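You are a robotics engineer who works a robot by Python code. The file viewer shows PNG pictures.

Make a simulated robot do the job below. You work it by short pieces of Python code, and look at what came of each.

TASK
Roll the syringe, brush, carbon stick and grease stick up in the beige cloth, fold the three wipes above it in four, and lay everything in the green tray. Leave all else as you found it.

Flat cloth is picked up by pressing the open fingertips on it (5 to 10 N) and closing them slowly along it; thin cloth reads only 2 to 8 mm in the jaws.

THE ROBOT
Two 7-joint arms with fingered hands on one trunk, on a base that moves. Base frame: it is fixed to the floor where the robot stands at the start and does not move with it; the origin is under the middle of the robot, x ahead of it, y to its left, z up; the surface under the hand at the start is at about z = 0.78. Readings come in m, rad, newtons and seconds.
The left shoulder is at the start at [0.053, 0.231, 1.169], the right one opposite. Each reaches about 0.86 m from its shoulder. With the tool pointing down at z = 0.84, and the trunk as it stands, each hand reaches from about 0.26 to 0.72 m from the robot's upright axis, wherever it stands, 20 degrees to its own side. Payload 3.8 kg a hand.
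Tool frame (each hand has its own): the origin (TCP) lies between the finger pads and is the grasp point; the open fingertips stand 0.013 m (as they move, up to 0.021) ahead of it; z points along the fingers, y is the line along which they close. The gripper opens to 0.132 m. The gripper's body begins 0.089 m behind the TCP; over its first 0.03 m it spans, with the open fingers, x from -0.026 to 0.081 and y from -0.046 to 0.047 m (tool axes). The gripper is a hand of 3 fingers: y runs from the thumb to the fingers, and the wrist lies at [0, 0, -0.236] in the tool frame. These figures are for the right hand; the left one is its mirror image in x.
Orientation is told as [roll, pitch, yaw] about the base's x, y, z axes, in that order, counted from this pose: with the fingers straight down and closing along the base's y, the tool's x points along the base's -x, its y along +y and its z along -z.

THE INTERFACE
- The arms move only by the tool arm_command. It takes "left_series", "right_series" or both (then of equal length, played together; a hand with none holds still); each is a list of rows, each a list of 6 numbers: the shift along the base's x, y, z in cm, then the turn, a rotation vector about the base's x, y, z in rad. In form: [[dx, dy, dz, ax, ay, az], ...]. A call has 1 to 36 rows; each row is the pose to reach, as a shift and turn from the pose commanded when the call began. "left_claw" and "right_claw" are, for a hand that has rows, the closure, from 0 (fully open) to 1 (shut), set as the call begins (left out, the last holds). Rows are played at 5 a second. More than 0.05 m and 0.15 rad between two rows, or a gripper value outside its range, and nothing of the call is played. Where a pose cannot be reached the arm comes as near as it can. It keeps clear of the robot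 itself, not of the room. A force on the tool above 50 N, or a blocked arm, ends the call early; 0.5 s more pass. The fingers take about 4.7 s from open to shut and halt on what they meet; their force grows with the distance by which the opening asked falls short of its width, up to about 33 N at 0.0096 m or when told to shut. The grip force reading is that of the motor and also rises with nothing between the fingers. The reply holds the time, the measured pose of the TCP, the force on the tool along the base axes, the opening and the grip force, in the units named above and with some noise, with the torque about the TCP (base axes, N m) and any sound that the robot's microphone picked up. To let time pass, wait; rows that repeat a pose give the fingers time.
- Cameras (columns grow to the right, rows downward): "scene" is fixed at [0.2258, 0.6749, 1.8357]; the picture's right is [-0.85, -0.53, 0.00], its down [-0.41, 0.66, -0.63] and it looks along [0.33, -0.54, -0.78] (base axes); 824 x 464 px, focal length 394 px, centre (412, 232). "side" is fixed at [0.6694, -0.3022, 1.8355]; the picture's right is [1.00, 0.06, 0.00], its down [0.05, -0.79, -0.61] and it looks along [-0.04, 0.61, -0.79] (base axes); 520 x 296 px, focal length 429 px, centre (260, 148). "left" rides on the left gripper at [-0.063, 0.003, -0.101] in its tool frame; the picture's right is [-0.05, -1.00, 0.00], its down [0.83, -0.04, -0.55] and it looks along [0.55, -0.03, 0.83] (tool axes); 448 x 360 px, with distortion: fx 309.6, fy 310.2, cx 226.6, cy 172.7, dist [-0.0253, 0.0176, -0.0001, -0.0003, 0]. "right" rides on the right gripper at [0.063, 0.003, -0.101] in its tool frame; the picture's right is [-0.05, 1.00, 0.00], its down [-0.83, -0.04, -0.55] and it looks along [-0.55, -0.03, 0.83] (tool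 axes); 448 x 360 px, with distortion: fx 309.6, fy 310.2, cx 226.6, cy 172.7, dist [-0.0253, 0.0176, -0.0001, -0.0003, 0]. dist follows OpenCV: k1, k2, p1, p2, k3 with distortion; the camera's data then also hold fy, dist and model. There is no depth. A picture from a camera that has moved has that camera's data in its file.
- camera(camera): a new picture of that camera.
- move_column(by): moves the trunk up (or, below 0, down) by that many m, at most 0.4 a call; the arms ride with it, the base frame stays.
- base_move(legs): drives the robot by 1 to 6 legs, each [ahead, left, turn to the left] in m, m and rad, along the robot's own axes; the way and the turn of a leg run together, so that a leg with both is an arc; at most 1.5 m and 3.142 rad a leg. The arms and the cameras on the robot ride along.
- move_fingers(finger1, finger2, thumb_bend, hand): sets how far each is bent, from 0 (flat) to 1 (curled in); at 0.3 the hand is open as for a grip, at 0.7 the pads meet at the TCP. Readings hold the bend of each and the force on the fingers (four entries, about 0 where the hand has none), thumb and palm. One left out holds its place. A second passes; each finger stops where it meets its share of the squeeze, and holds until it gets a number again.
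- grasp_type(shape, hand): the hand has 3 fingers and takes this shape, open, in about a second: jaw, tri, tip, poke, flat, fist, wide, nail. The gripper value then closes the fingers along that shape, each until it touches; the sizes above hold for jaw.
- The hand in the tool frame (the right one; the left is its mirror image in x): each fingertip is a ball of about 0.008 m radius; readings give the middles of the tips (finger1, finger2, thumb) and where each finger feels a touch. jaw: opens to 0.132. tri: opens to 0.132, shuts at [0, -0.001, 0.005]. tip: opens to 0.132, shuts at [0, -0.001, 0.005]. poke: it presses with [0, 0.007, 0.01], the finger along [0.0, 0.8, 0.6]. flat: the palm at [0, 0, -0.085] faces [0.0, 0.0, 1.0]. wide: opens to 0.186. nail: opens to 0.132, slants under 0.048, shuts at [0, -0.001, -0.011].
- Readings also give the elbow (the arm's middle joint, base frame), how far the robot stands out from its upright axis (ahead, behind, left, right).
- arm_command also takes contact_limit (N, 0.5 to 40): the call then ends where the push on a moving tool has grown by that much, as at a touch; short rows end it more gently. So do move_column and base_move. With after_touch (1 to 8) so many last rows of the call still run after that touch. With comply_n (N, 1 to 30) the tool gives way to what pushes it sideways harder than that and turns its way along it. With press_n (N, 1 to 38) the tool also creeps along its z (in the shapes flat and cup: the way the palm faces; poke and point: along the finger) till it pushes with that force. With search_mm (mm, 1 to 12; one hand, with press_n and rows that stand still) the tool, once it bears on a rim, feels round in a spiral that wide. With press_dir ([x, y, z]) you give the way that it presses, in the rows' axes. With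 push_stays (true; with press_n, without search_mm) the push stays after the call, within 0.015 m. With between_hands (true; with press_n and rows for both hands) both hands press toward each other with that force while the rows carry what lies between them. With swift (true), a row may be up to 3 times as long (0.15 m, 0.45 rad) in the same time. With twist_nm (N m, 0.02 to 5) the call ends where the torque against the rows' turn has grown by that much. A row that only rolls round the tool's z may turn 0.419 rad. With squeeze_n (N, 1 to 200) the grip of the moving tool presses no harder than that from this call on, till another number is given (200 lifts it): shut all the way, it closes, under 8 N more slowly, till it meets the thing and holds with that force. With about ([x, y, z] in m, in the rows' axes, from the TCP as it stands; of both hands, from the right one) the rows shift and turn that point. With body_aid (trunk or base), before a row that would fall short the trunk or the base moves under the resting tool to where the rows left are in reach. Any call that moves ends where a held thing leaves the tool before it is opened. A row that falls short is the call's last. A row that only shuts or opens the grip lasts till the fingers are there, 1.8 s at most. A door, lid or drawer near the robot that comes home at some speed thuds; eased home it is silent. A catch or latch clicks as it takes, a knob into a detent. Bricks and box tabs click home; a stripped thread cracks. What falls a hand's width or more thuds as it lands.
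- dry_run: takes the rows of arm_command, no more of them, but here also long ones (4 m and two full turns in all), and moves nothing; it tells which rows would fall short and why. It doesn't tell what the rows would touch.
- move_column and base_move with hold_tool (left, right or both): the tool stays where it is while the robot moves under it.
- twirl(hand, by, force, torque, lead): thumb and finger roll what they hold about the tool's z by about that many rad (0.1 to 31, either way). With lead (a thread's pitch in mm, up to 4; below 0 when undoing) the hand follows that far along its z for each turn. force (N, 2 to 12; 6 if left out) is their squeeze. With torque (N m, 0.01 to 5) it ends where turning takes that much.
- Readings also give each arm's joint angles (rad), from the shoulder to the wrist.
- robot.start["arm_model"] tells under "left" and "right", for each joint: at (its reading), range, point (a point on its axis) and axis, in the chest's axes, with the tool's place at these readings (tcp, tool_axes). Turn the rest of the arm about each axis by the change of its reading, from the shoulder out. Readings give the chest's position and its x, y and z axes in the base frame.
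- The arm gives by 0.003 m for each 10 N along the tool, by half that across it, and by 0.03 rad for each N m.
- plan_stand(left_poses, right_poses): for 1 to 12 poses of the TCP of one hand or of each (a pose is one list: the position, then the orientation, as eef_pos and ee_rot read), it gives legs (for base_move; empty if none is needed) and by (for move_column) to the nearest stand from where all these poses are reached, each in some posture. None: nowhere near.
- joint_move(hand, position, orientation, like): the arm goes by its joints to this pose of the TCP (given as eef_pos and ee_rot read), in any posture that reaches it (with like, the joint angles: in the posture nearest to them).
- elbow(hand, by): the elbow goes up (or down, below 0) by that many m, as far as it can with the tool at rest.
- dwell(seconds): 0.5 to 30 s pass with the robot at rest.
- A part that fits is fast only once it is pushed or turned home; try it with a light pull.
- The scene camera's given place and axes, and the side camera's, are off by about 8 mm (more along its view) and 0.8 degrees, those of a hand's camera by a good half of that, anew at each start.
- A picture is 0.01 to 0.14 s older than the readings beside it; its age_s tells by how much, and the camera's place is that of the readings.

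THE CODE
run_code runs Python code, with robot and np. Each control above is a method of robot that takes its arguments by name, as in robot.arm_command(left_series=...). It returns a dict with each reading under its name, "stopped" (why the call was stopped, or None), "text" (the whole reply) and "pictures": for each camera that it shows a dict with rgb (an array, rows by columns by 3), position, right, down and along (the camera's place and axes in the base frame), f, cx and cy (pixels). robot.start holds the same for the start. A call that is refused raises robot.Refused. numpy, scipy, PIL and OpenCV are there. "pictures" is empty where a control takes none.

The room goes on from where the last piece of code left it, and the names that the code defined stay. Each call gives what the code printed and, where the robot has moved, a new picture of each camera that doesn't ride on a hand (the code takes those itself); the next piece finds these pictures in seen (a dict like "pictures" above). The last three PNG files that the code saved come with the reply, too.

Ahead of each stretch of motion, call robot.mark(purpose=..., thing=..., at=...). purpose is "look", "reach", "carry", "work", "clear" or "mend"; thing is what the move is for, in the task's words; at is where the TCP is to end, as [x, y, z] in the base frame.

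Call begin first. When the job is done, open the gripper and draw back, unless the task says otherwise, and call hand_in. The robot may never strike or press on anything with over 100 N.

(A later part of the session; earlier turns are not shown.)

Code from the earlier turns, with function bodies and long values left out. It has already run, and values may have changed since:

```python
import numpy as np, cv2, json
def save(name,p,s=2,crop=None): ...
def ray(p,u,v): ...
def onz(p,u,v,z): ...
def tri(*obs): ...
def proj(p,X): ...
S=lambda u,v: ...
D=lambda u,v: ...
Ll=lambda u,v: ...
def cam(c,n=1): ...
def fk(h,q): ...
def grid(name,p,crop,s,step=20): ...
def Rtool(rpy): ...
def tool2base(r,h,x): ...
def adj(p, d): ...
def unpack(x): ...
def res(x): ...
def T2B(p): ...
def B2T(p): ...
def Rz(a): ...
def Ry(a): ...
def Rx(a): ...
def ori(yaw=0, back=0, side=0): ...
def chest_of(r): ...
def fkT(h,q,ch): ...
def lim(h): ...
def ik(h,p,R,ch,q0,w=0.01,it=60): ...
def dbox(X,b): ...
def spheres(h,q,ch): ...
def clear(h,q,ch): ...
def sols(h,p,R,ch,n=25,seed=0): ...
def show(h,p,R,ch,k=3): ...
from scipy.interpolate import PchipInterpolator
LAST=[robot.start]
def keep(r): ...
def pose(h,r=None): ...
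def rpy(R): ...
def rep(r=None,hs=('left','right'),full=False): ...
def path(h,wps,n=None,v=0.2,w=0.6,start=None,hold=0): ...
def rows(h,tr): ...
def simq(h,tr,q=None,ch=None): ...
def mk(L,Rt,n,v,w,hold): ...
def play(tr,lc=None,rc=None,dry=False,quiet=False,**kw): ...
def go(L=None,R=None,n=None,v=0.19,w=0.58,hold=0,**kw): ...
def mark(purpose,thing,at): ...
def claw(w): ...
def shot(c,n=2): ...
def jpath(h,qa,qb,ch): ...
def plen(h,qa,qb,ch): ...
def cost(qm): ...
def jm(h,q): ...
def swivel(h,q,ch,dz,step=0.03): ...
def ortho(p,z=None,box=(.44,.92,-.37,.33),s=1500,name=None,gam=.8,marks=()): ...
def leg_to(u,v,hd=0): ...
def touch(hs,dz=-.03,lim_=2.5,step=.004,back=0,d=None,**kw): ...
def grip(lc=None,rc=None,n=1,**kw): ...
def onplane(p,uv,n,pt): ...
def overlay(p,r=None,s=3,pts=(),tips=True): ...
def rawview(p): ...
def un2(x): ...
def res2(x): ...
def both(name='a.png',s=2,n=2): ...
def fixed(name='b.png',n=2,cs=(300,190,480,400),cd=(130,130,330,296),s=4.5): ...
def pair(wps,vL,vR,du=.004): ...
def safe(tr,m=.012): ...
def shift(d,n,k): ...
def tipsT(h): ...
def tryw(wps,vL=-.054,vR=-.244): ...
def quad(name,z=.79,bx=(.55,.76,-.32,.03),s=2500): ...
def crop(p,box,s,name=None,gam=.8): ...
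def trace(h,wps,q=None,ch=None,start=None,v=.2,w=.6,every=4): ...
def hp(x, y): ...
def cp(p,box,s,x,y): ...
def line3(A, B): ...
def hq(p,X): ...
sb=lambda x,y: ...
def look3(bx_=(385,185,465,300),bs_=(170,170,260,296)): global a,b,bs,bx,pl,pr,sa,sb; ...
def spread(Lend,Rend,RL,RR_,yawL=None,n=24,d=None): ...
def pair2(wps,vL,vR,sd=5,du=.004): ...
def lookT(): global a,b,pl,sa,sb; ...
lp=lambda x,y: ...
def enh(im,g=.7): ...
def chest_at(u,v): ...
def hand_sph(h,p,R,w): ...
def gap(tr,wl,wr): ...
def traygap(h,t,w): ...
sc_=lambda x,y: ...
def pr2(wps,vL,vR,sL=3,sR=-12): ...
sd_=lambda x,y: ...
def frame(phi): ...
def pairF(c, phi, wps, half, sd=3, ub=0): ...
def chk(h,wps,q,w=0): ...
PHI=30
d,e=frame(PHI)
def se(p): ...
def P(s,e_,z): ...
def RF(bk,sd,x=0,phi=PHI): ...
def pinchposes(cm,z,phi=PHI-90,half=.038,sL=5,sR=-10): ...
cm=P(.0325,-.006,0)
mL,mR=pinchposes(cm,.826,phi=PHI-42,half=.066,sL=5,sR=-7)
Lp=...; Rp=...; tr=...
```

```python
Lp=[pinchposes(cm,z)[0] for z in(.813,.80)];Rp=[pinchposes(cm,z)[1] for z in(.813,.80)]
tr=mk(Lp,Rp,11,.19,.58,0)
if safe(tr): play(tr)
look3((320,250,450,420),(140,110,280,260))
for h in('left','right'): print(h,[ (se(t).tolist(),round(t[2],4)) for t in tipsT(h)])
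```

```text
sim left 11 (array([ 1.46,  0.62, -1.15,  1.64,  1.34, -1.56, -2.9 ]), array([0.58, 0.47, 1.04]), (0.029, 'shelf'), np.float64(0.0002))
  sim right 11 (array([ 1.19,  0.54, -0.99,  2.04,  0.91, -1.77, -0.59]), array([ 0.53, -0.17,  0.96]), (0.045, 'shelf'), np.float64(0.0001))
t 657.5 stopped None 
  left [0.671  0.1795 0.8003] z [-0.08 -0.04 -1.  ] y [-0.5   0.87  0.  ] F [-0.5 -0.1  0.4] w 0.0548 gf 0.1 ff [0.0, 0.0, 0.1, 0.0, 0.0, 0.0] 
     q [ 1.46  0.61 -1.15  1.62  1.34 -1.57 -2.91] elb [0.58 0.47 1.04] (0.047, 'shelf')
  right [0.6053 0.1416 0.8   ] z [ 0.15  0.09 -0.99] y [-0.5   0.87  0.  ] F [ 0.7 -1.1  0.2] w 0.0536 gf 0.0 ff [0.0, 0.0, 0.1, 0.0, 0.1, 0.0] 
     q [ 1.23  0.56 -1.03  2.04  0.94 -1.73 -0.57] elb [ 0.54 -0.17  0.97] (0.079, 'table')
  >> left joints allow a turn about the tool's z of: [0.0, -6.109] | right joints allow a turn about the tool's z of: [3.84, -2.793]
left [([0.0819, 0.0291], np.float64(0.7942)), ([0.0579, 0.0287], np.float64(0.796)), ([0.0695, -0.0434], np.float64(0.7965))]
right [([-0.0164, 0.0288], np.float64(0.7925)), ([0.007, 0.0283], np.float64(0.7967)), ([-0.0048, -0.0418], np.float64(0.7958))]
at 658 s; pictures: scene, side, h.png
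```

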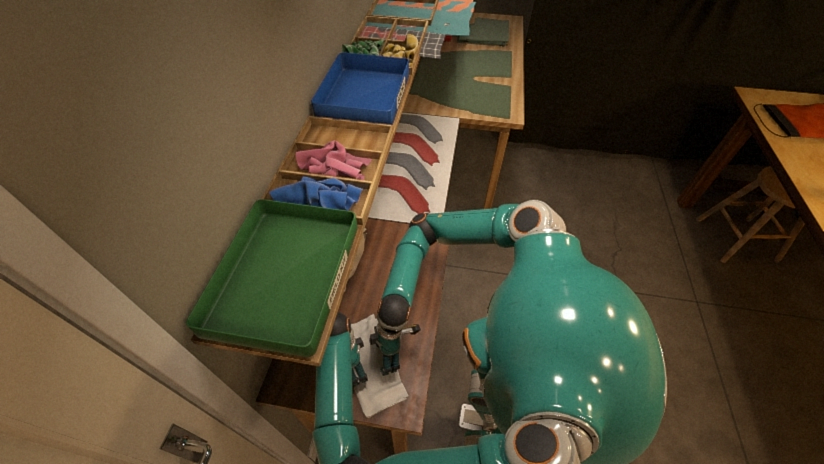

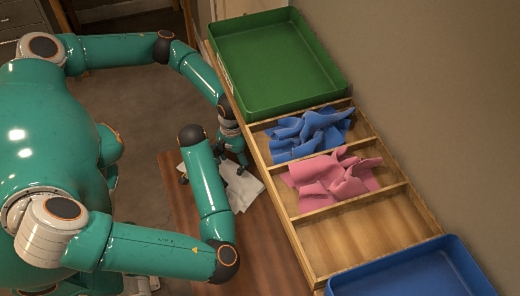

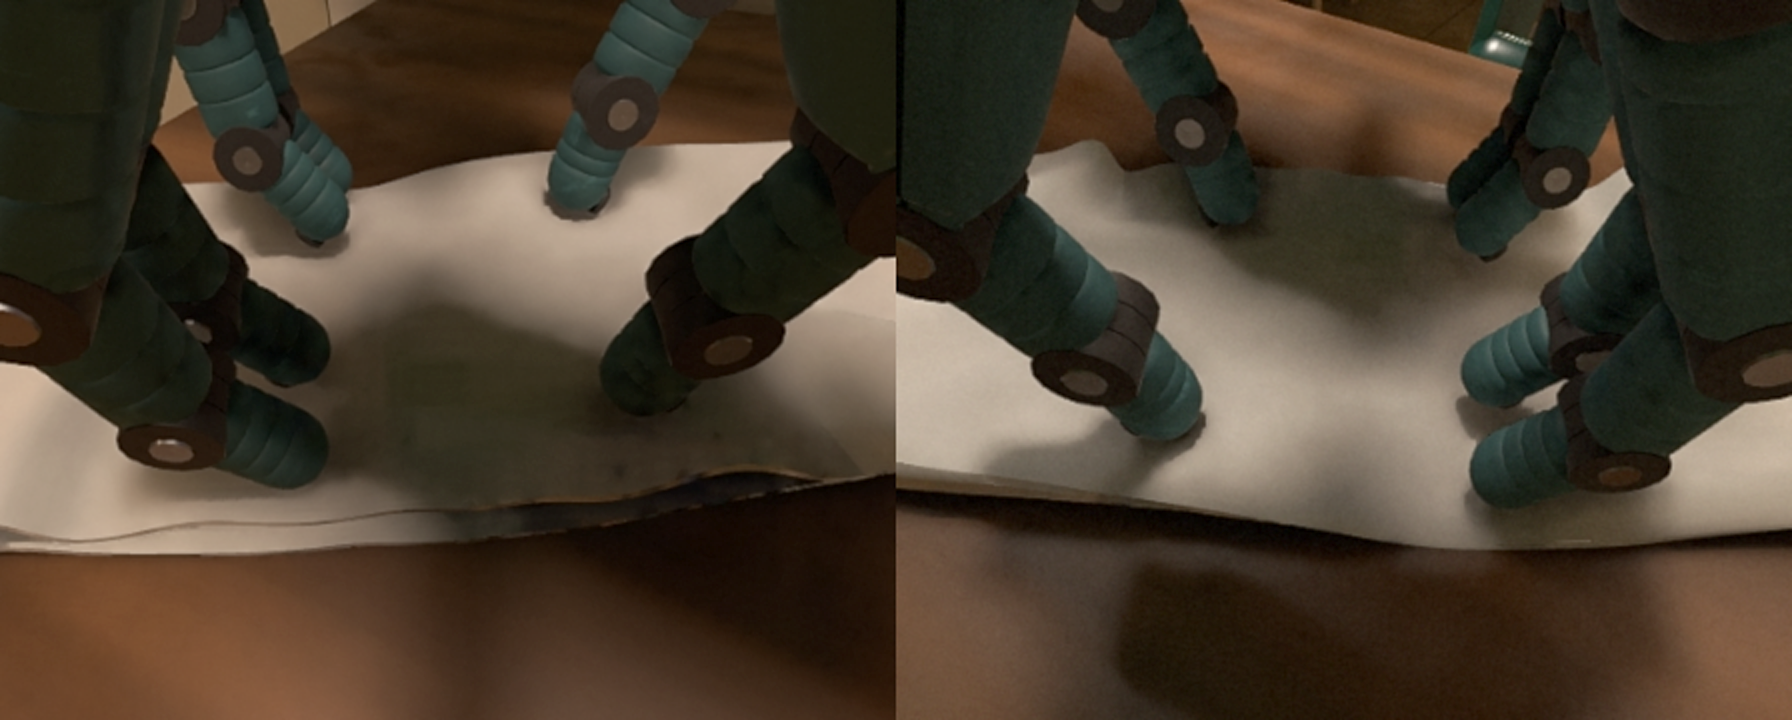

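```python
mark('work','white wipe',pinchposes(cm,.796)[1][0])
r=grip(lc=claw(.054),rc=claw(.054),n=5,press_n=6,press_dir=[0,0,-1])
for h in('left','right'): print(h,[ (se(t).tolist(),round(t[2],4)) for t in tipsT(h)])
```

```text
t 658.9 stopped None 
  left [0.6706 0.18   0.7967] z [-0.08 -0.04 -1.  ] y [-0.5   0.87  0.01] F [-0.8  0.4  6.2] w 0.0551 gf 0.0 ff [0.0, 0.1, 0.0, 0.0, 0.1, 0.1] 
     q [ 1.45  0.61 -1.15  1.62  1.34 -1.57 -2.91] elb [0.58 0.47 1.04] (0.05, 'shelf')
  right [0.6052 0.1424 0.7987] z [ 0.14  0.1  -0.99] y [-0.5   0.86  0.01] F [ 1.3 -1.   8.3] w 0.0534 gf 0.2 ff [0.0, 0.0, 0.0, 0.0, 0.0, 0.1] 
     q [ 1.22  0.56 -1.03  2.04  0.94 -1.71 -0.57] elb [ 0.54 -0.17  0.97] (0.077, 'table')
  >> left joints allow a turn about the tool's z of: [0.0, -6.109] | right joints allow a turn about the tool's z of: [3.84, -2.793]
left [([0.0816, 0.0297], np.float64(0.7908)), ([0.0576, 0.0293], np.float64(0.7925)), ([0.0694, -0.0428], np.float64(0.7927))]
right [([-0.0169, 0.0282], np.float64(0.7921)), ([0.0073, 0.0291], np.float64(0.7958)), ([-0.0044, -0.041], np.float64(0.7941))]
at 659 s; pictures: scene, side
```

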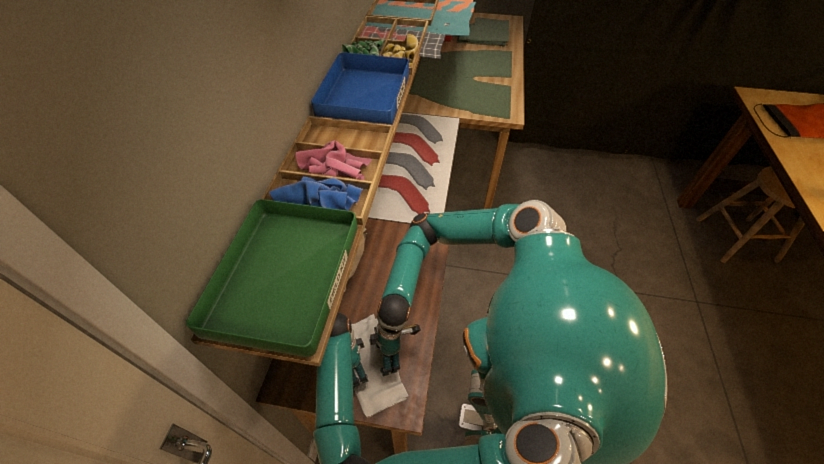

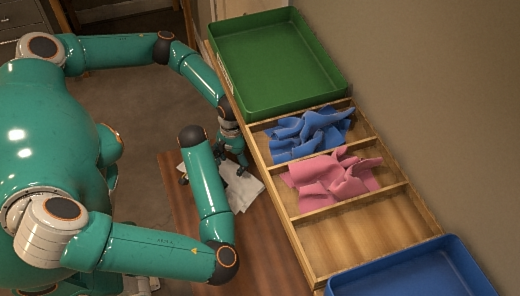

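```python
for h in('left','right'):
    T=B2T(LAST[0][h+'_torque']);print(h,'torque d,e',round(T@d,3),round(T@e,3))
print([k for k in LAST[0]]);print([l for l in LAST[0]['text'].split('\n') if 'touch' in l or 'mean' in l])
pl,pr=both('h.png',n=3)
```

```text
Traceback (most recent call last):
  File "code240", line 2, in <module>
    T=B2T(LAST[0][h+'_torque']);print(h,'torque d,e',round(T@d,3),round(T@e,3))
          ~~~~~~~^^^^^^^^^^^^^
KeyError: 'left_torque'
at 659 s; pictures: none, as the robot has not moved
```

```python
print([k for k in LAST[0]]);print(LAST[0]['text'])
pl,pr=both('h.png',n=3)
```

```text
['stopped', 'text', 't', 'left_eef_pos', 'left_ee_rot', 'left_force', 'left_mean force', 'left_wrist_torque', 'left_grip_width', 'left_grasp_force', 'left_shape', 'left_bend', 'left_finger forces', 'left_fingertips', 'left_joint angles', 'left_elbow', 'right_eef_pos', 'right_ee_rot', 'right_force', 'right_mean force', 'right_wrist_torque', 'right_grip_width', 'right_grasp_force', 'right_shape', 'right_bend', 'right_finger forces', 'right_fingertips', 'right_joint angles', 'right_elbow', "left joints allow a turn about the tool's z of", "right joints allow a turn about the tool's z of", 'trunk travel left (down, up)', 'robot x, y, heading', 'stands out', 'chest position', 'chest axes', 'pictures']
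t: 658.9
left_eef_pos: [0.5469, 0.4277, 0.7967]
left_ee_rot: [0.009, 0.087, 0.927]
left_force: [-0.9, 0.0, 6.2]
left_mean force: [-0.63, -0.14, 4.61]
left_wrist_torque: [0.28, 0.08, 0.02]
left_grip_width: 0.0551
left_grasp_force: 0.0
left_shape: jaw
left_bend: [0.54, 0.54, 0.53]
left_finger forces: [0.0, 0.1, 0.0, 0.0, 0.1, 0.1]
left_fingertips: [[-0.0121, 0.0355, 0.0052], [0.0119, 0.0351, 0.0056], [0.0003, -0.037, 0.0037]]
left_joint angles: [1.452, 0.606, -1.152, 1.618, 1.337, -1.566, -2.909]
left_elbow: [0.3501, 0.6541, 1.04]
right_eef_pos: [0.5014, 0.3676, 0.7987]
right_ee_rot: [0.011, -0.173, 0.927]
right_force: [1.6, -0.4, 8.3]
right_mean force: [1.14, -0.37, 5.22]
right_wrist_torque: [0.15, 0.4, 0.02]
right_grip_width: 0.0534
right_grasp_force: 0.2
right_shape: tip
right_bend: [0.54, 0.54, 0.54]
right_finger forces: [0.0, 0.0, 0.0, 0.0, 0.0, 0.1]
right_fingertips: [[0.0124, 0.0338, 0.0049], [-0.012, 0.0347, 0.0054], [-0.0001, -0.0354, 0.0043]]
right_joint angles: [1.22, 0.564, -1.033, 2.037, 0.941, -1.714, -0.574]
right_elbow: [0.5639, 0.0531, 0.9729]
left joints allow a turn about the tool's z of: [0.0, -6.109]
right joints allow a turn about the tool's z of: [3.84, -2.793]
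trunk travel left (down, up): [-0.433, 0.048]
robot x, y, heading: [0.1388, 0.2263, 0.397]
stands out: [0.54, 0.28, 0.37, 0.38]
chest position: [0.1554, 0.2329, 1.1381]
chest axes: [[0.8751, 0.3676, -0.3148], [-0.3873, 0.9219, 0.0001], [0.2903, 0.1219, 0.9491]]
at 659 s; pictures: h.png
```

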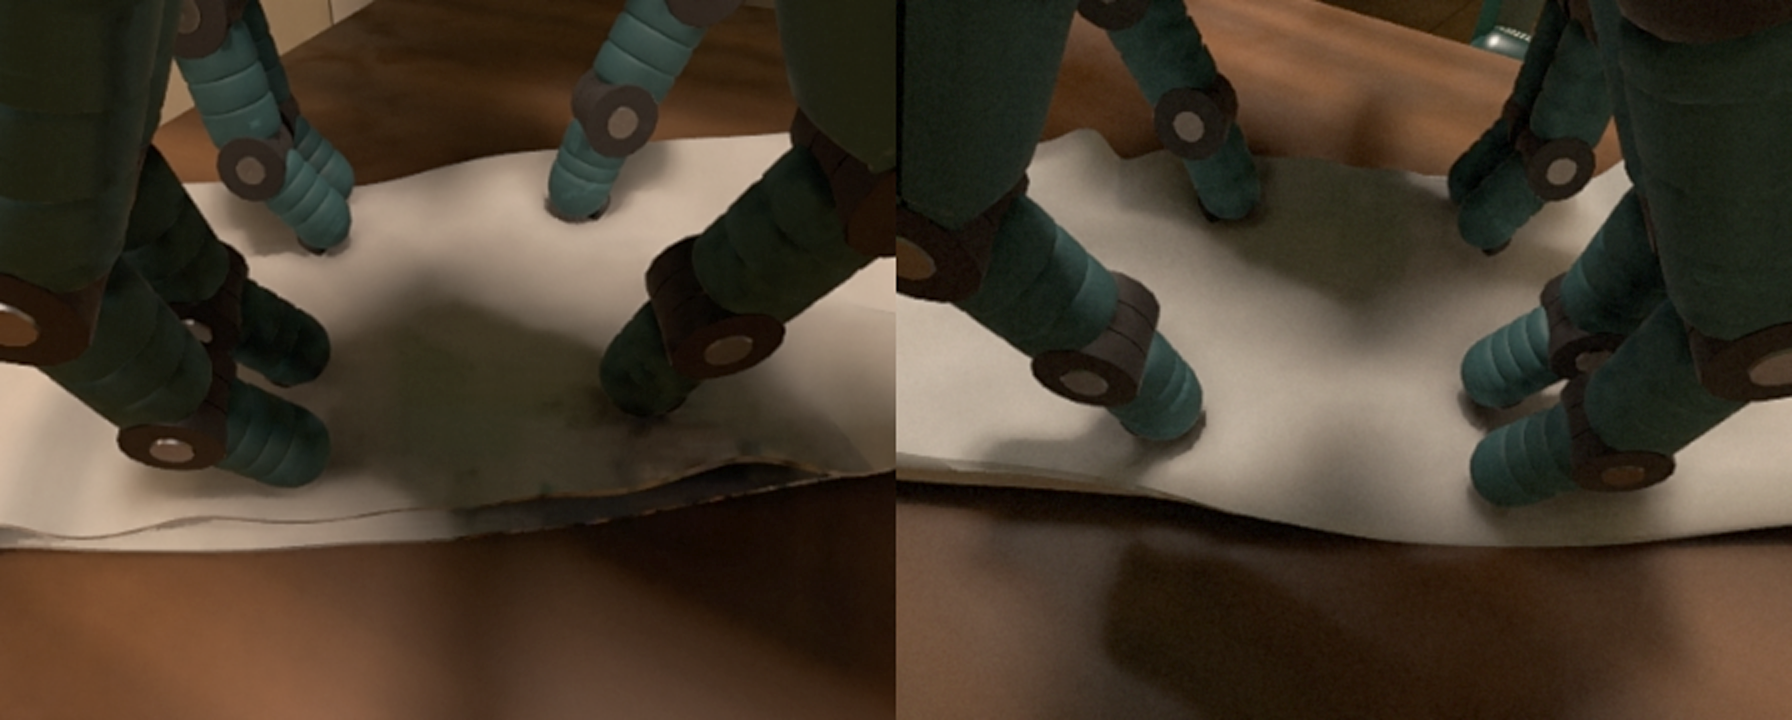

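```python
ax=T2B(d)*np.radians(2.3)   # +rotation about d lifts the +e (finger) side
rw=[[0,0,-.12,*map(float,ax)]]*3
r=keep(robot.arm_command(left_series=rw,right_series=rw,press_n=6.5,press_dir=[0,0,-1]));rep(r)
def tq():
    for h in('left','right'):
        T=B2T(LAST[0][h+'_wrist_torque']);print(h,'torque d,e',round(T@d,3),round(T@e,3),[ (se(t).tolist(),round(float(t[2]),4)) for t in tipsT(h)])
tq()
```

```text
t 660.0 stopped None 
  left [0.6714 0.1788 0.7975] z [-0.09 -0.01 -1.  ] y [-0.5   0.87  0.03] F [-0.7  0.3  7.7] w 0.0528 gf 0.0 ff [0.0, 0.0, 0.0, 0.1, 0.0, 0.1] 
     q [ 1.47  0.59 -1.16  1.59  1.35 -1.59 -2.91] elb [0.58 0.46 1.04] (0.048, 'shelf')
  right [0.6053 0.1421 0.7983] z [ 0.13  0.12 -0.98] y [-0.5   0.86  0.04] F [ 1.6 -1.8  6.7] w 0.0539 gf 0.0 ff [0.0, 0.1, 0.0, 0.0, 0.0, 0.0] 
     q [ 1.21  0.58 -1.02  2.04  0.96 -1.69 -0.59] elb [ 0.54 -0.18  0.97] (0.077, 'table')
  >> left joints allow a turn about the tool's z of: [0.0, -6.109] | right joints allow a turn about the tool's z of: [3.84, -2.618]
left torque d,e -0.232 -0.125 [([0.0817, 0.0279], 0.7917), ([0.0578, 0.028], 0.7942), ([0.0702, -0.0421], 0.7915)]
right torque d,e 0.176 0.082 [([-0.0163, 0.0292], 0.7913), ([0.0071, 0.0289], 0.7964), ([-0.0045, -0.0412], 0.7927)]
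at 660 s; pictures: scene, side
```

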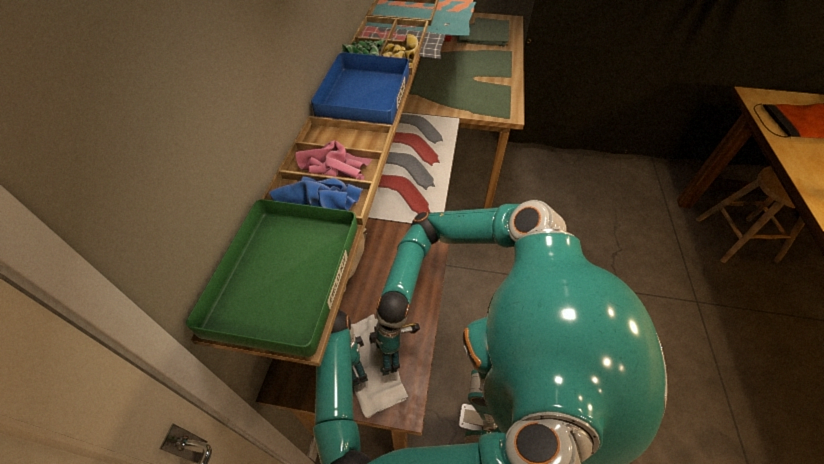

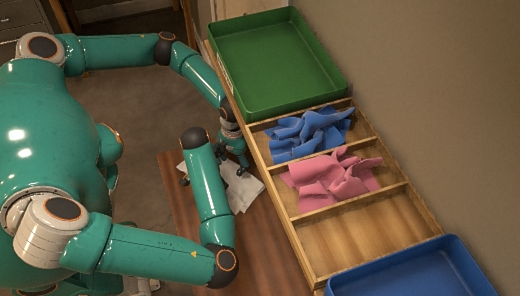

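```python
aL=T2B(d)*np.radians(-1.1);aR=T2B(d)*np.radians(.6)
r=keep(robot.arm_command(left_series=[[0,0,0,*map(float,aL)]]*11,right_series=[[0,0,0,*map(float,aR)]]*11,left_claw=1.,right_claw=1.,press_n=6,press_dir=[0,0,-1],squeeze_n=20));rep(r);tq()
look3((320,250,450,420),(140,110,280,260))
```

```text
t 662.7 stopped None 
  left [0.6705 0.1792 0.7976] z [-0.09 -0.02 -1.  ] y [-0.5   0.87  0.02] F [-1.6 -1.   4.2] w 0.0 gf 20.6 ff [0.0, 0.0, 0.0, 0.1, 0.0, 0.1] 
     q [ 1.46  0.6  -1.16  1.6   1.34 -1.58 -2.91] elb [0.58 0.46 1.04] (0.049, 'shelf')
  right [0.6048 0.1441 0.799 ] z [ 0.12  0.14 -0.98] y [-0.51  0.86  0.06] F [0.2 1.9 8.4] w 0.0 gf 0.8 ff [0.1, 0.0, 0.0, 0.0, 0.1, 0.0] 
     q [ 1.2   0.58 -1.01  2.04  0.96 -1.68 -0.6 ] elb [ 0.54 -0.18  0.97] (0.078, 'table')
  >> left joints allow a turn about the tool's z of: [0.0, -6.109] | right joints allow a turn about the tool's z of: [3.84, -2.618]
left torque d,e 0.054 -0.122 [([0.0812, 0.0031], 0.7922), ([0.0569, 0.0006], 0.7929), ([0.0694, -0.0129], 0.7937)]
right torque d,e 0.148 0.086 [([-0.0159, 0.0037], 0.7926), ([0.0079, 0.0009], 0.7949), ([-0.0039, -0.0166], 0.794)]
at 663 s; pictures: scene, side, h.png
```

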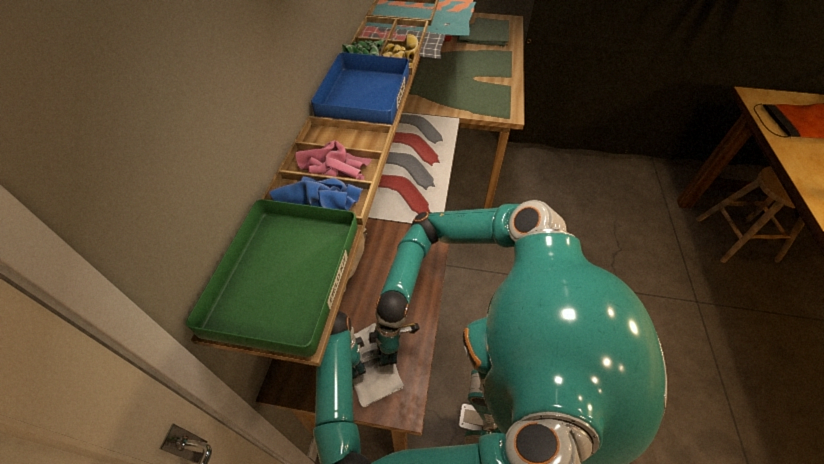

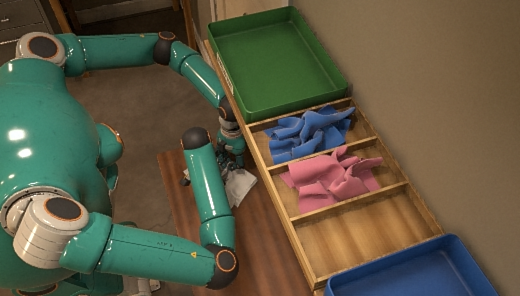

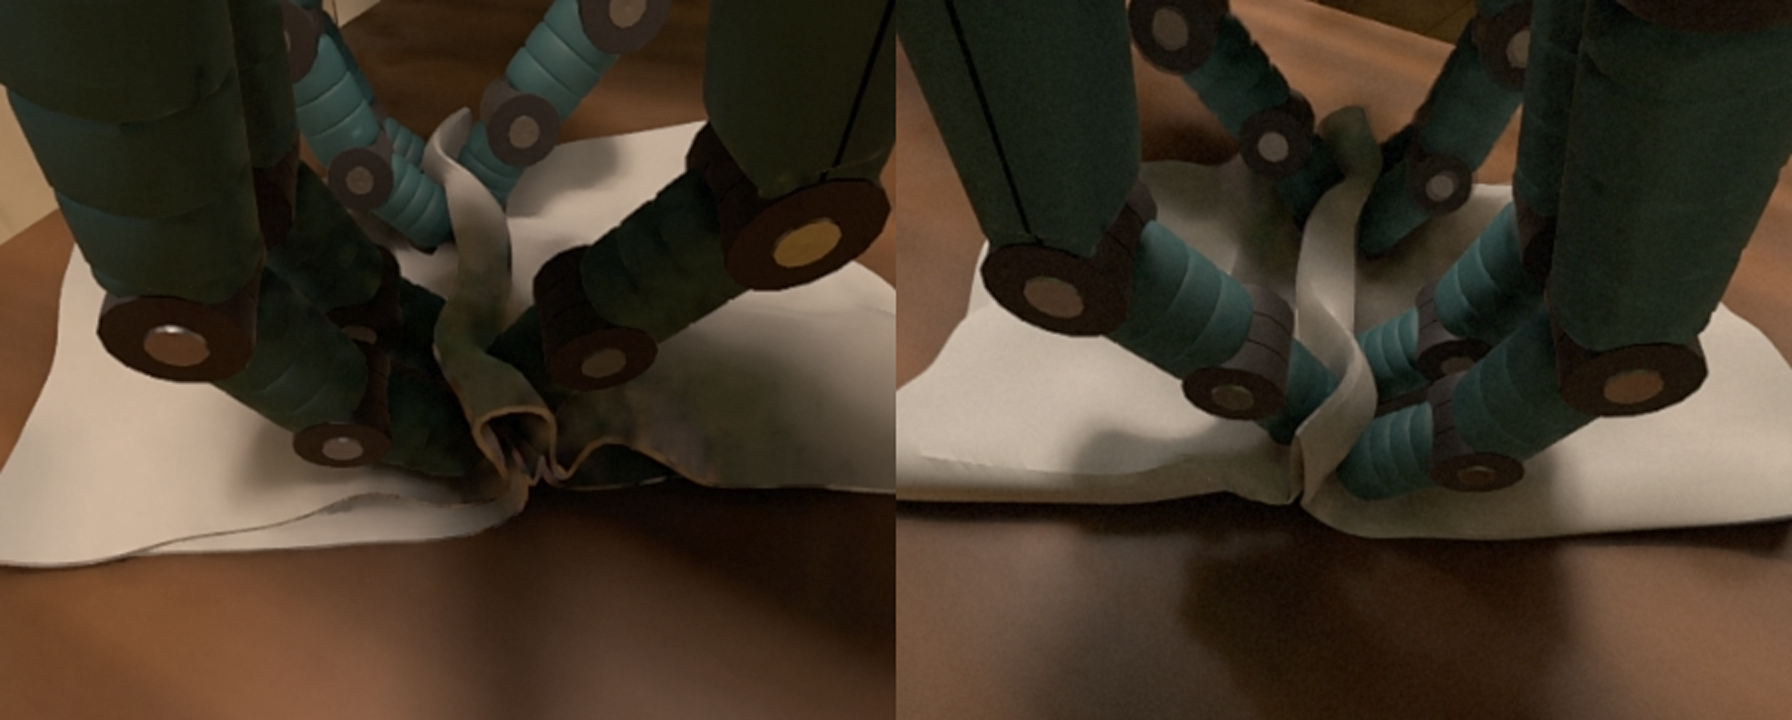

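```python
r=robot.camera(camera='right');print([k for k in r][:8],r['text'][:600])
```

```text
['stopped', 'text', 'taken', 'pictures'] taken
at 663 s; pictures: none, as the robot has not moved
```

```python
def duo(wps,half=.038):
    # wps: (u,v,z,phi,back,sideL,sideR)
    L=[];R=[]
    for u,v,z,phi,bk,sL,sR in wps:
        d_,e_=frame(phi);c=np.array([u,v,z])
        L.append((c+half*e_,Rz(phi)@ori(90,bk,sL)));R.append((c-half*e_,Rz(phi)@ori(90,bk,sR)))
    return L,R
def duotr(wps,n=None,half=.038,v=.17,w=.55):
    # one common timing for both hands: interpolate the pair's own parameters
    pL,RL=pose('left');pR,RR=pose('right');c=(pL+pR)/2;dv=pL-pR;phi=np.degrees(np.arctan2(-dv[0],dv[1]))
    def bs(R):
        z=Rz(-phi)@R[:,2];return np.degrees(np.arcsin(z[0])),np.degrees(np.arctan2(-z[1],-z[2]))
    (b1,s1),(b2,s2)=bs(RL),bs(RR);W=np.array([[*c,phi,(b1+b2)/2,s1,s2,np.linalg.norm(dv)/2]]+[list(x)+([half] if len(x)==7 else []) for x in wps],float)
    dd=[max(np.linalg.norm(W[i+1,:3]-W[i,:3])/v,np.radians(np.linalg.norm(W[i+1,3:5]-W[i,3:5]))/w,1e-3) for i in range(len(W)-1)];s=np.r_[0,np.cumsum(dd)]
    if n is None:n=max(2,int(np.ceil(s[-1]*5/.85))+1)
    tt=np.arange(1,n+1)/n;a_=min(.5,max(.15,1.5/n));vm=1/(1-a_)
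    f=np.clip(np.where(tt<a_,vm*tt**2/(2*a_),np.where(tt>1-a_,1-vm*(1-tt)**2/(2*a_),vm*(tt-a_/2))),0,1)
    X=PchipInterpolator(s,W)(f*s[-1]);L=[];R=[]
    for x in X:
        l,r_=duo([x[:7]],x[7]);L+=l;R+=r_
    return dict(left=L,right=R)
tr=duotr([(.63,.16,.815,-60,3,5,-10),(.61,.158,.848,-56,9,5,-10),(.588,.155,.895,-42,13,6,-9),(.575,.15,.95,-18,10,7,-8),(.572,.15,1.0,0,7,8,-8)])
print(len(tr['left']),gap(tr,0,0),safe(tr));play(tr,dry=True)
for h in tr:
    q=np.array(LAST[0][h+'_joint angles']);ch=chest_of(LAST[0])
    for i,(p,R) in enumerate(tr[h]):
        q,er=ik(h,p,R,ch,q)
        if i%2==0:print(h,i,p.round(3),q.round(2),fkT(h,q,ch)[2][3].round(2),clear(h,q,ch))
```

```text
sim left 15 (array([ 1.63,  0.76, -0.81,  2.24,  1.57, -1.83, -1.35]), array([0.59, 0.49, 1.12]), (0.011, 'shelf'), np.float64(0.0))
  sim right 15 (array([ 1.59,  0.74, -0.76,  2.24,  1.56, -1.88, -1.37]), array([ 0.58, -0.19,  1.11]), (0.023, 'shelf'), np.float64(0.0001))
15 (np.float64(0.013), 0) False
left 15 rows; sim (array([ 1.63,  0.76, -0.81,  2.24,  1.57, -1.83, -1.35]), array([0.59, 0.49, 1.12]), (0.011, 'shelf'), np.float64(0.0))
right 15 rows; sim (array([ 1.59,  0.74, -0.76,  2.24,  1.56, -1.88, -1.37]), array([ 0.58, -0.19,  1.11]), (0.023, 'shelf'), np.float64(0.0001))
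every row is in reach
left fingertips at the last pose, as now bent (base frame): [[0.441, 0.404, 0.99], [0.453, 0.383, 0.993], [0.459, 0.4, 0.995]]
right fingertips at the last pose, as now bent (base frame): [[0.485, 0.313, 0.99], [0.477, 0.336, 0.991], [0.494, 0.33, 0.993]]
left 0 [0.67  0.179 0.801] [ 1.47  0.6  -1.15  1.61  1.35 -1.58 -2.93] [0.58 0.46 1.04] (0.046, 'shelf')
left 2 [0.649 0.179 0.836] [ 1.42  0.72 -1.08  1.86  1.32 -1.52 -2.76] [0.57 0.5  1.05] (0.021, 'shelf')
left 4 [0.624 0.181 0.877] [ 1.41  0.79 -1.    2.08  1.31 -1.54 -2.47] [0.56 0.52 1.06] (0.015, 'shelf')
left 6 [0.607 0.184 0.907] [ 1.44  0.81 -0.95  2.18  1.32 -1.6  -2.19] [0.56 0.53 1.07] (0.034, 'shelf')
left 8 [0.595 0.185 0.931] [ 1.48  0.79 -0.92  2.22  1.36 -1.68 -1.93] [0.57 0.52 1.08] (0.045, 'shelf')
left 10 [0.585 0.187 0.956] [ 1.54  0.77 -0.88  2.24  1.43 -1.75 -1.69] [0.58 0.51 1.09] (0.048, 'shelf')
left 12 [0.575 0.188 0.986] [ 1.6   0.76 -0.83  2.24  1.52 -1.81 -1.45] [0.58 0.5  1.11] (0.05, 'shelf')
left 14 [0.572 0.188 1.   ] [ 1.63  0.76 -0.81  2.24  1.57 -1.83 -1.35] [0.59 0.49 1.12] (0.051, 'shelf')
right 0 [0.604 0.143 0.801] [ 1.22  0.56 -1.02  2.04  0.95 -1.72 -0.54] [ 0.54 -0.17  0.97] (0.08, 'table')
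right 2 [0.585 0.138 0.836] [ 1.31  0.51 -1.06  2.13  0.96 -1.91 -0.45] [ 0.56 -0.15  0.99] (0.098, 'shelf')
right 4 [0.567 0.131 0.877] [ 1.43  0.52 -1.08  2.24  1.07 -1.99 -0.45] [ 0.57 -0.14  1.03] (0.078, 'shelf')
right 6 [0.561 0.124 0.907] [ 1.5   0.57 -1.04  2.31  1.17 -1.97 -0.6 ] [ 0.58 -0.15  1.05] (0.054, 'shelf')
right 8 [0.561 0.117 0.931] [ 1.52  0.64 -0.96  2.34  1.27 -1.93 -0.8 ] [ 0.58 -0.17  1.07] (0.043, 'shelf')
right 10 [0.564 0.113 0.956] [ 1.54  0.7  -0.88  2.33  1.38 -1.89 -1.03] [ 0.58 -0.18  1.09] (0.034, 'shelf')
right 12 [0.569 0.112 0.986] [ 1.57  0.73 -0.8   2.28  1.5  -1.87 -1.26] [ 0.58 -0.19  1.1 ] (0.026, 'shelf')
right 14 [0.572 0.112 1.   ] [ 1.59  0.74 -0.76  2.24  1.56 -1.88 -1.37] [ 0.58 -0.19  1.11] (0.023, 'shelf')
at 663 s; pictures: scene, side
```

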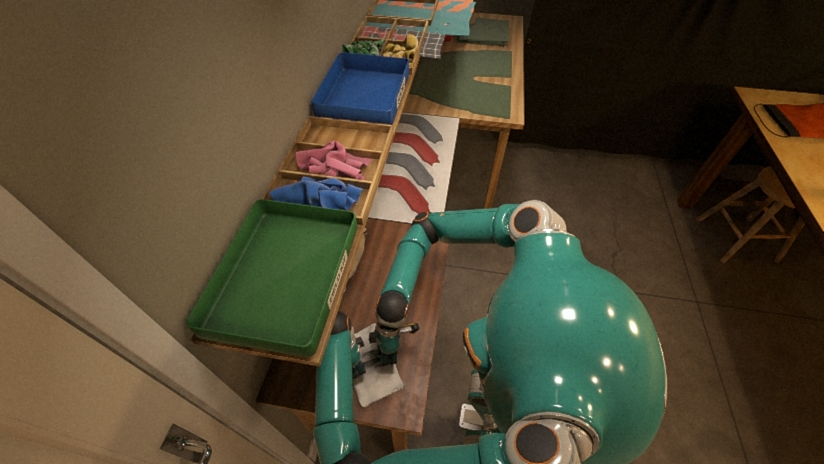

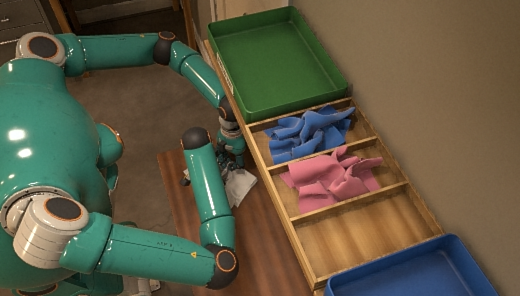

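```python
def show(tr,qs=None,every=2):
    out={}
    for h in tr:
        q=np.array(LAST[0][h+'_joint angles']) if qs is None else qs[h];ch=chest_of(LAST[0]);worst=(9,'')
        for i,(p,R) in enumerate(tr[h]):
            q,er=ik(h,p,R,ch,q);c=clear(h,q,ch);worst=min(worst,c)
            if every and (i%every==0 or er>.002):print(h,i,p.round(3),q.round(2),fkT(h,q,ch)[2][3].round(2),c,round(er,4))
        print(h,'worst',worst);out[h]=q
    return out
W1=[(.63,.16,.815,-60,0,3,-13),(.612,.158,.848,-55,3,-2,-17),(.588,.155,.895,-42,5,-1,-17),(.567,.148,.95,-18,5,4,-13),(.556,.145,1.0,0,3,9,-9)]
W2=[(.556,.145,1.1,0,3,9,-9),(.563,.148,1.22,0,7,9,-9),(.595,.155,1.33,0,18,9,-9),(.68,.18,1.355,0,28,8,-8),(.79,.21,1.33,0,36,8,-8),(.855,.218,1.29,0,40,8,-8)]
tr=duotr(W1+W2);print(len(tr['left']),gap(tr,0,0));show(tr)
```

```text
35 (np.float64(0.008), 34)
left 0 [0.669 0.179 0.801] [ 1.47  0.59 -1.16  1.6   1.35 -1.59 -2.93] [0.58 0.46 1.04] (0.046, 'shelf') 0.0
left 2 [0.658 0.179 0.824] [ 1.48  0.64 -1.14  1.76  1.31 -1.6  -2.78] [0.58 0.47 1.05] (0.03, 'shelf') 0.0
left 4 [0.633 0.181 0.864] [ 1.51  0.68 -1.1   1.96  1.29 -1.67 -2.5 ] [0.58 0.48 1.07] (0.011, 'shelf') 0.0
left 6 [0.608 0.184 0.903] [ 1.53  0.7  -1.02  2.07  1.36 -1.74 -2.2 ] [0.58 0.49 1.08] (0.024, 'shelf') 0.0
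left 8 [0.591 0.184 0.93 ] [ 1.55  0.71 -0.96  2.13  1.44 -1.79 -1.93] [0.58 0.49 1.09] (0.031, 'shelf') 0.0
left 10 [0.574 0.184 0.958] [ 1.57  0.72 -0.88  2.19  1.51 -1.81 -1.65] [0.58 0.49 1.1 ] (0.041, 'shelf') 0.0
left 12 [0.557 0.183 0.991] [ 1.6   0.74 -0.8   2.24  1.6  -1.82 -1.35] [0.58 0.49 1.11] (0.05, 'shelf') 0.0
left 14 [0.556 0.183 1.047] [ 1.71  0.74 -0.72  2.18  1.74 -1.88 -1.32] [0.59 0.48 1.15] (0.051, 'shelf') 0.0
left 16 [0.556 0.183 1.117] [ 1.86  0.73 -0.65  2.06  1.88 -1.95 -1.32] [0.59 0.47 1.19] (0.065, 'tray') 0.0
left 18 [0.56  0.185 1.183] [ 2.03  0.77 -0.65  1.92  1.97 -1.99 -1.36] [0.58 0.47 1.25] (0.091, 'tray') 0.0
left 20 [0.567 0.187 1.249] [ 2.24  0.83 -0.74  1.76  2.04 -1.99 -1.46] [0.55 0.47 1.31] (0.135, 'tray') 0.0
left 22 [0.586 0.191 1.317] [ 2.46  0.88 -0.9   1.57  2.02 -1.99 -1.63] [0.52 0.47 1.36] (0.185, 'tray') 0.0
left 24 [0.63  0.203 1.347] [ 2.51  0.89 -0.95  1.46  1.88 -1.98 -1.79] [0.51 0.47 1.37] (0.196, 'tray') 0.0
left 26 [0.696 0.223 1.354] [ 2.48  0.9  -1.    1.37  1.71 -1.92 -1.98] [0.51 0.47 1.37] (0.185, 'tray') 0.0
left 28 [0.759 0.241 1.34 ] [ 2.41  0.92 -1.03  1.32  1.58 -1.81 -2.1 ] [0.52 0.48 1.35] (0.157, 'wall') 0.0
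left 30 [0.813 0.252 1.319] [ 2.34  0.91 -1.07  1.28  1.49 -1.69 -2.18] [0.54 0.48 1.33] (0.108, 'wall') 0.0
left 32 [0.845 0.255 1.298] [ 2.29  0.9  -1.09  1.26  1.43 -1.61 -2.21] [0.54 0.48 1.32] (0.079, 'wall') 0.0
left 34 [0.855 0.256 1.29 ] [ 2.27  0.9  -1.09  1.25  1.42 -1.58 -2.21] [0.55 0.48 1.31] (0.07, 'wall') 0.0
left worst (0.011, 'shelf')
right 0 [0.604 0.144 0.801] [ 1.21  0.57 -1.02  2.05  0.94 -1.71 -0.55] [ 0.54 -0.17  0.97] (0.079, 'table') 0.0
right 2 [0.593 0.14  0.824] [ 1.23  0.59 -1.03  2.17  0.9  -1.76 -0.5 ] [ 0.54 -0.18  0.98] (0.1, 'shelf') 0.0
right 4 [0.574 0.133 0.864] [ 1.29  0.61 -1.01  2.31  0.95 -1.84 -0.51] [ 0.55 -0.18  1.  ] (0.106, 'shelf') 0.0
right 6 [0.561 0.125 0.903] [ 1.35  0.67 -0.93  2.39  1.1  -1.84 -0.66] [ 0.56 -0.19  1.02] (0.086, 'shelf') 0.0
right 8 [0.556 0.116 0.93 ] [ 1.4   0.72 -0.85  2.4   1.27 -1.82 -0.87] [ 0.56 -0.2   1.05] (0.069, 'shelf') 0.0
right 10 [0.555 0.11  0.958] [ 1.46  0.75 -0.79  2.36  1.43 -1.82 -1.1 ] [ 0.57 -0.2   1.07] (0.05, 'shelf') 0.0
right 12 [0.556 0.107 0.991] [ 1.54  0.75 -0.74  2.27  1.6  -1.86 -1.35] [ 0.58 -0.2   1.1 ] (0.032, 'shelf') 0.0
right 14 [0.556 0.107 1.047] [ 1.66  0.75 -0.66  2.2   1.74 -1.92 -1.34] [ 0.58 -0.19  1.13] (0.016, 'shelf') 0.0
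right 16 [0.556 0.107 1.117] [ 1.82  0.75 -0.6   2.08  1.89 -1.99 -1.33] [ 0.59 -0.17  1.18] (0.013, 'shelf') 0.0
right 18 [0.56  0.109 1.183] [ 2.02  0.8  -0.64  1.94  1.99 -1.99 -1.38] [ 0.57 -0.17  1.25] (0.045, 'shelf') 0.0
right 20 [0.567 0.111 1.249] [ 2.24  0.85 -0.74  1.77  2.04 -1.99 -1.48] [ 0.55 -0.17  1.31] (0.105, 'shelf') 0.0
right 22 [0.586 0.115 1.317] [ 2.46  0.88 -0.89  1.57  2.02 -1.99 -1.64] [ 0.51 -0.16  1.36] (0.169, 'shelf') 0.0
right 24 [0.63  0.127 1.347] [ 2.53  0.82 -0.96  1.42  1.86 -1.97 -1.78] [ 0.51 -0.14  1.38] (0.184, 'shelf') 0.0
right 26 [0.696 0.147 1.354] [ 2.53  0.73 -1.03  1.25  1.68 -1.89 -1.94] [ 0.51 -0.11  1.38] (0.179, 'shelf') 0.0
right 28 [0.759 0.165 1.34 ] [ 2.5   0.65 -1.09  1.12  1.55 -1.77 -2.05] [ 0.53 -0.09  1.36] (0.157, 'wall') 0.0
right 30 [0.813 0.176 1.319] [ 2.45  0.59 -1.14  1.01  1.45 -1.65 -2.12] [ 0.54 -0.07  1.35] (0.108, 'wall') 0.0
right 32 [0.845 0.179 1.298] [ 2.41  0.56 -1.16  0.97  1.41 -1.57 -2.14] [ 0.55 -0.06  1.33] (0.079, 'wall') 0.0
right 34 [0.855 0.18  1.29 ] [ 2.4   0.56 -1.17  0.96  1.39 -1.54 -2.15] [ 0.55 -0.06  1.33] (0.07, 'wall') 0.0
right worst (0.013, 'shelf')
at 663 s; pictures: none, as the robot has not moved
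```

```python
W1=[(.629,.159,.813,-60,0,3,-13),(.606,.155,.843,-55,3,-2,-17),(.581,.147,.892,-42,5,-1,-17),(.563,.132,.95,-18,6,4,-13),(.555,.12,1.0,0,6,8,-9)]
W2=[(.553,.118,1.1,0,6,8,-9),(.56,.125,1.22,0,9,9,-9),(.595,.145,1.33,0,18,9,-9),(.68,.18,1.355,0,28,9,-9),(.79,.21,1.33,0,36,9,-9),(.855,.218,1.29,0,40,9,-9)]
tr=duotr(W1+W2);print(len(tr['left']),gap(tr,0,0));show(tr,every=0)
tr=duotr(W1,n=18);show(tr,every=0);print(gap(tr,0,0))
if safe(tr):
    mark('work','white wipe',tr['right'][-1][0]);play(tr,lc=1,rc=1)
```

```text
35 (np.float64(0.012), 34)
left worst (0.019, 'shelf')
right worst (0.023, 'shelf')
left worst (0.019, 'shelf')
right worst (0.038, 'shelf')
(np.float64(0.014), 0)
  sim left 18 (array([ 1.66,  0.64, -0.83,  2.21,  1.56, -1.86, -1.27]), array([0.59, 0.46, 1.12]), (0.019, 'shelf'), np.float64(0.0001))
  sim right 18 (array([ 1.53,  0.83, -0.69,  2.34,  1.62, -1.87, -1.37]), array([ 0.57, -0.22,  1.1 ]), (0.038, 'shelf'), np.float64(0.0002))
t 667.4 stopped None 
  left [0.5562 0.1566 0.9975] z [ 0.11 -0.14 -0.98] y [-0.99 -0.02 -0.1 ] F [ 0.  -5.6 -1. ] w 0.0 gf 20.3 ff [0.1, 0.0, 0.1, 0.0, 0.1, 0.1] 
     q [ 1.75  0.72 -0.94  2.21  1.6  -1.73 -1.27] elb [0.59 0.47 1.15] (0.046, 'shelf')
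  right [0.5547 0.0818 0.9958] z [ 0.11  0.16 -0.98] y [-0.99  0.02 -0.11] F [0.1 4.8 0.4] w 0.0 gf 20.4 ff [0.0, 0.1, 0.1, 0.0, 0.1, 0.1] 
     q [ 1.61  0.92 -0.81  2.36  1.64 -1.73 -1.37] elb [ 0.56 -0.24  1.13] (0.038, 'shelf')
  >> left joints allow a turn about the tool's z of: [1.745, -4.189] | right joints allow a turn about the tool's z of: [4.363, -1.571]
at 668 s; pictures: scene, side
```

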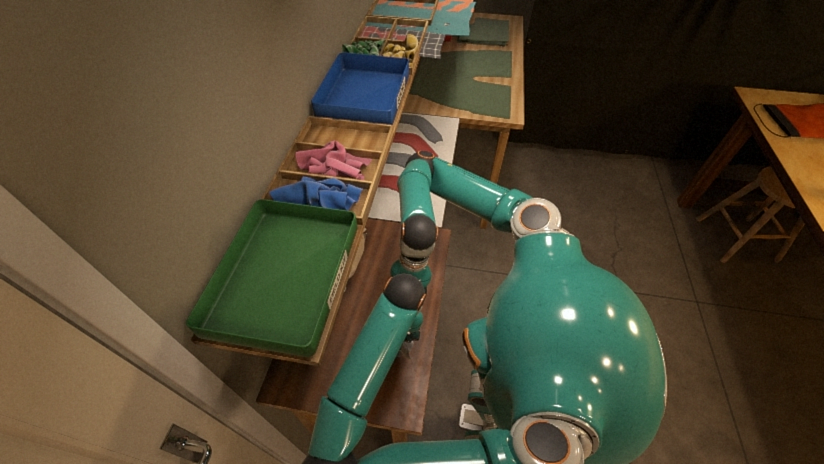

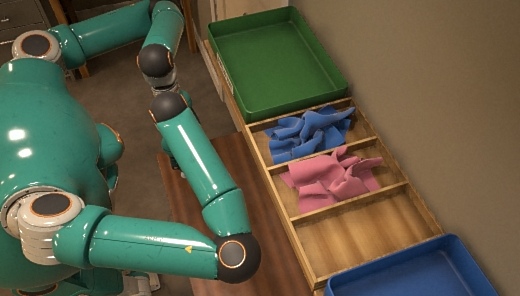

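```python
look3((320,250,450,420),(120,70,260,220))
```

```text
at 668 s; pictures: h.png
```

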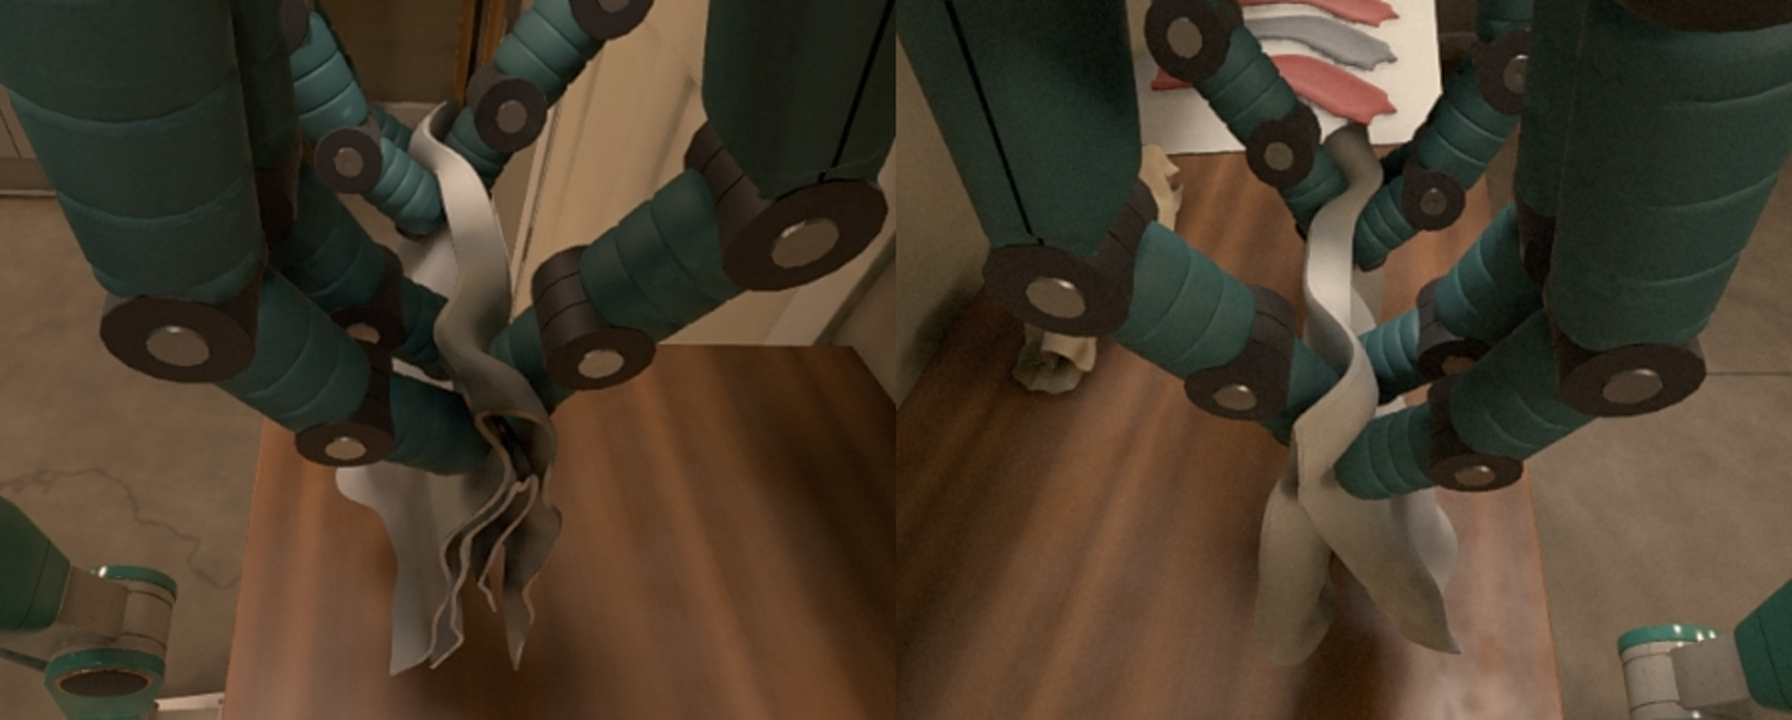

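```python
W2=[(.553,.118,1.1,0,6,9,-9),(.56,.125,1.22,0,9,9,-9),(.595,.145,1.335,0,18,9,-9),(.68,.18,1.358,0,28,9,-9),(.79,.21,1.335,0,36,9,-9),(.855,.218,1.295,0,40,9,-9)]
tr=duotr(W2,half=.036,v=.15);print(len(tr['left']),gap(tr,0,0),traygap('left',tr['left'],0),traygap('right',tr['right'],0))
if safe(tr):
    mark('carry','white wipe',tr['right'][-1][0]);play(tr)
```

```text
26 (np.float64(0.008), 25) 0.028 0.028
  sim left 26 (array([ 2.28,  0.9 , -1.09,  1.24,  1.43, -1.57, -2.21]), array([0.55, 0.48, 1.31]), (0.047, 'shelf'), np.float64(0.0001))
  sim right 26 (array([ 2.41,  0.56, -1.18,  0.95,  1.41, -1.53, -2.14]), array([ 0.55, -0.06,  1.33]), (0.033, 'shelf'), np.float64(0.0001))
t 673.8 stopped None 
  left [0.8543 0.255  1.2958] z [ 0.64 -0.12 -0.76] y [-0.77 -0.1  -0.63] F [-0.2 -1.9  0.1] w 0.0 gf 20.0 ff [0.0, 0.0, 0.0, 0.1, 0.0, 0.1] 
     q [ 2.37  0.93 -1.25  1.24  1.54 -1.5  -2.21] elb [0.53 0.48 1.33] (0.07, 'wall')
  right [0.8553 0.1806 1.2947] z [ 0.64  0.12 -0.76] y [-0.77  0.1  -0.63] F [ 0.2  2.5 -1.8] w 0.0 gf 20.0 ff [0.1, 0.1, 0.0, 0.0, 0.0, 0.0] 
     q [ 2.44  0.56 -1.26  0.94  1.48 -1.5  -2.14] elb [ 0.55 -0.06  1.34] (0.069, 'wall')
  >> left joints allow a turn about the tool's z of: [0.698, -5.236] | right joints allow a turn about the tool's z of: [5.061, -0.873]
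at 674 s; pictures: scene, side
```

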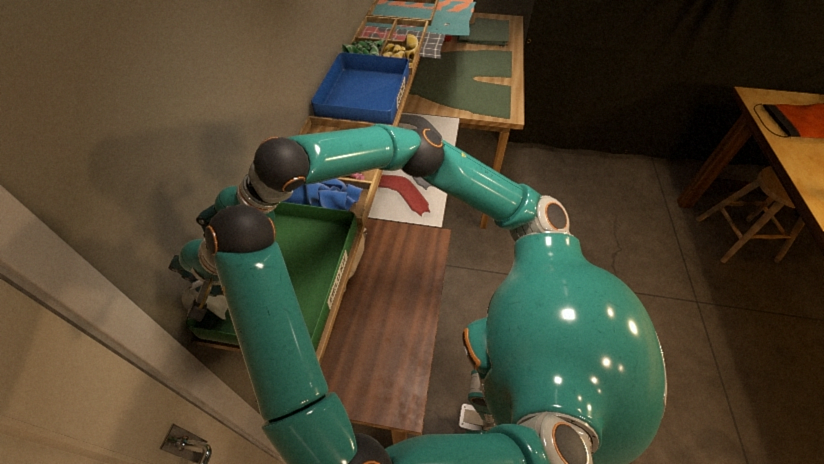

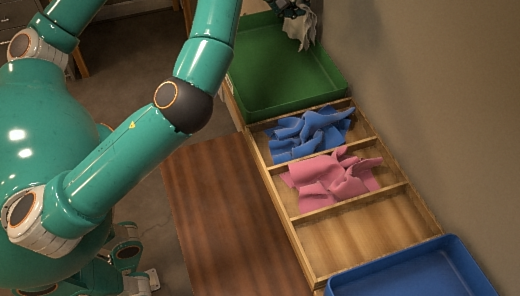

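```python
look3((175,215,335,365),(205,0,345,110))
```

```text
at 674 s; pictures: h.png
```

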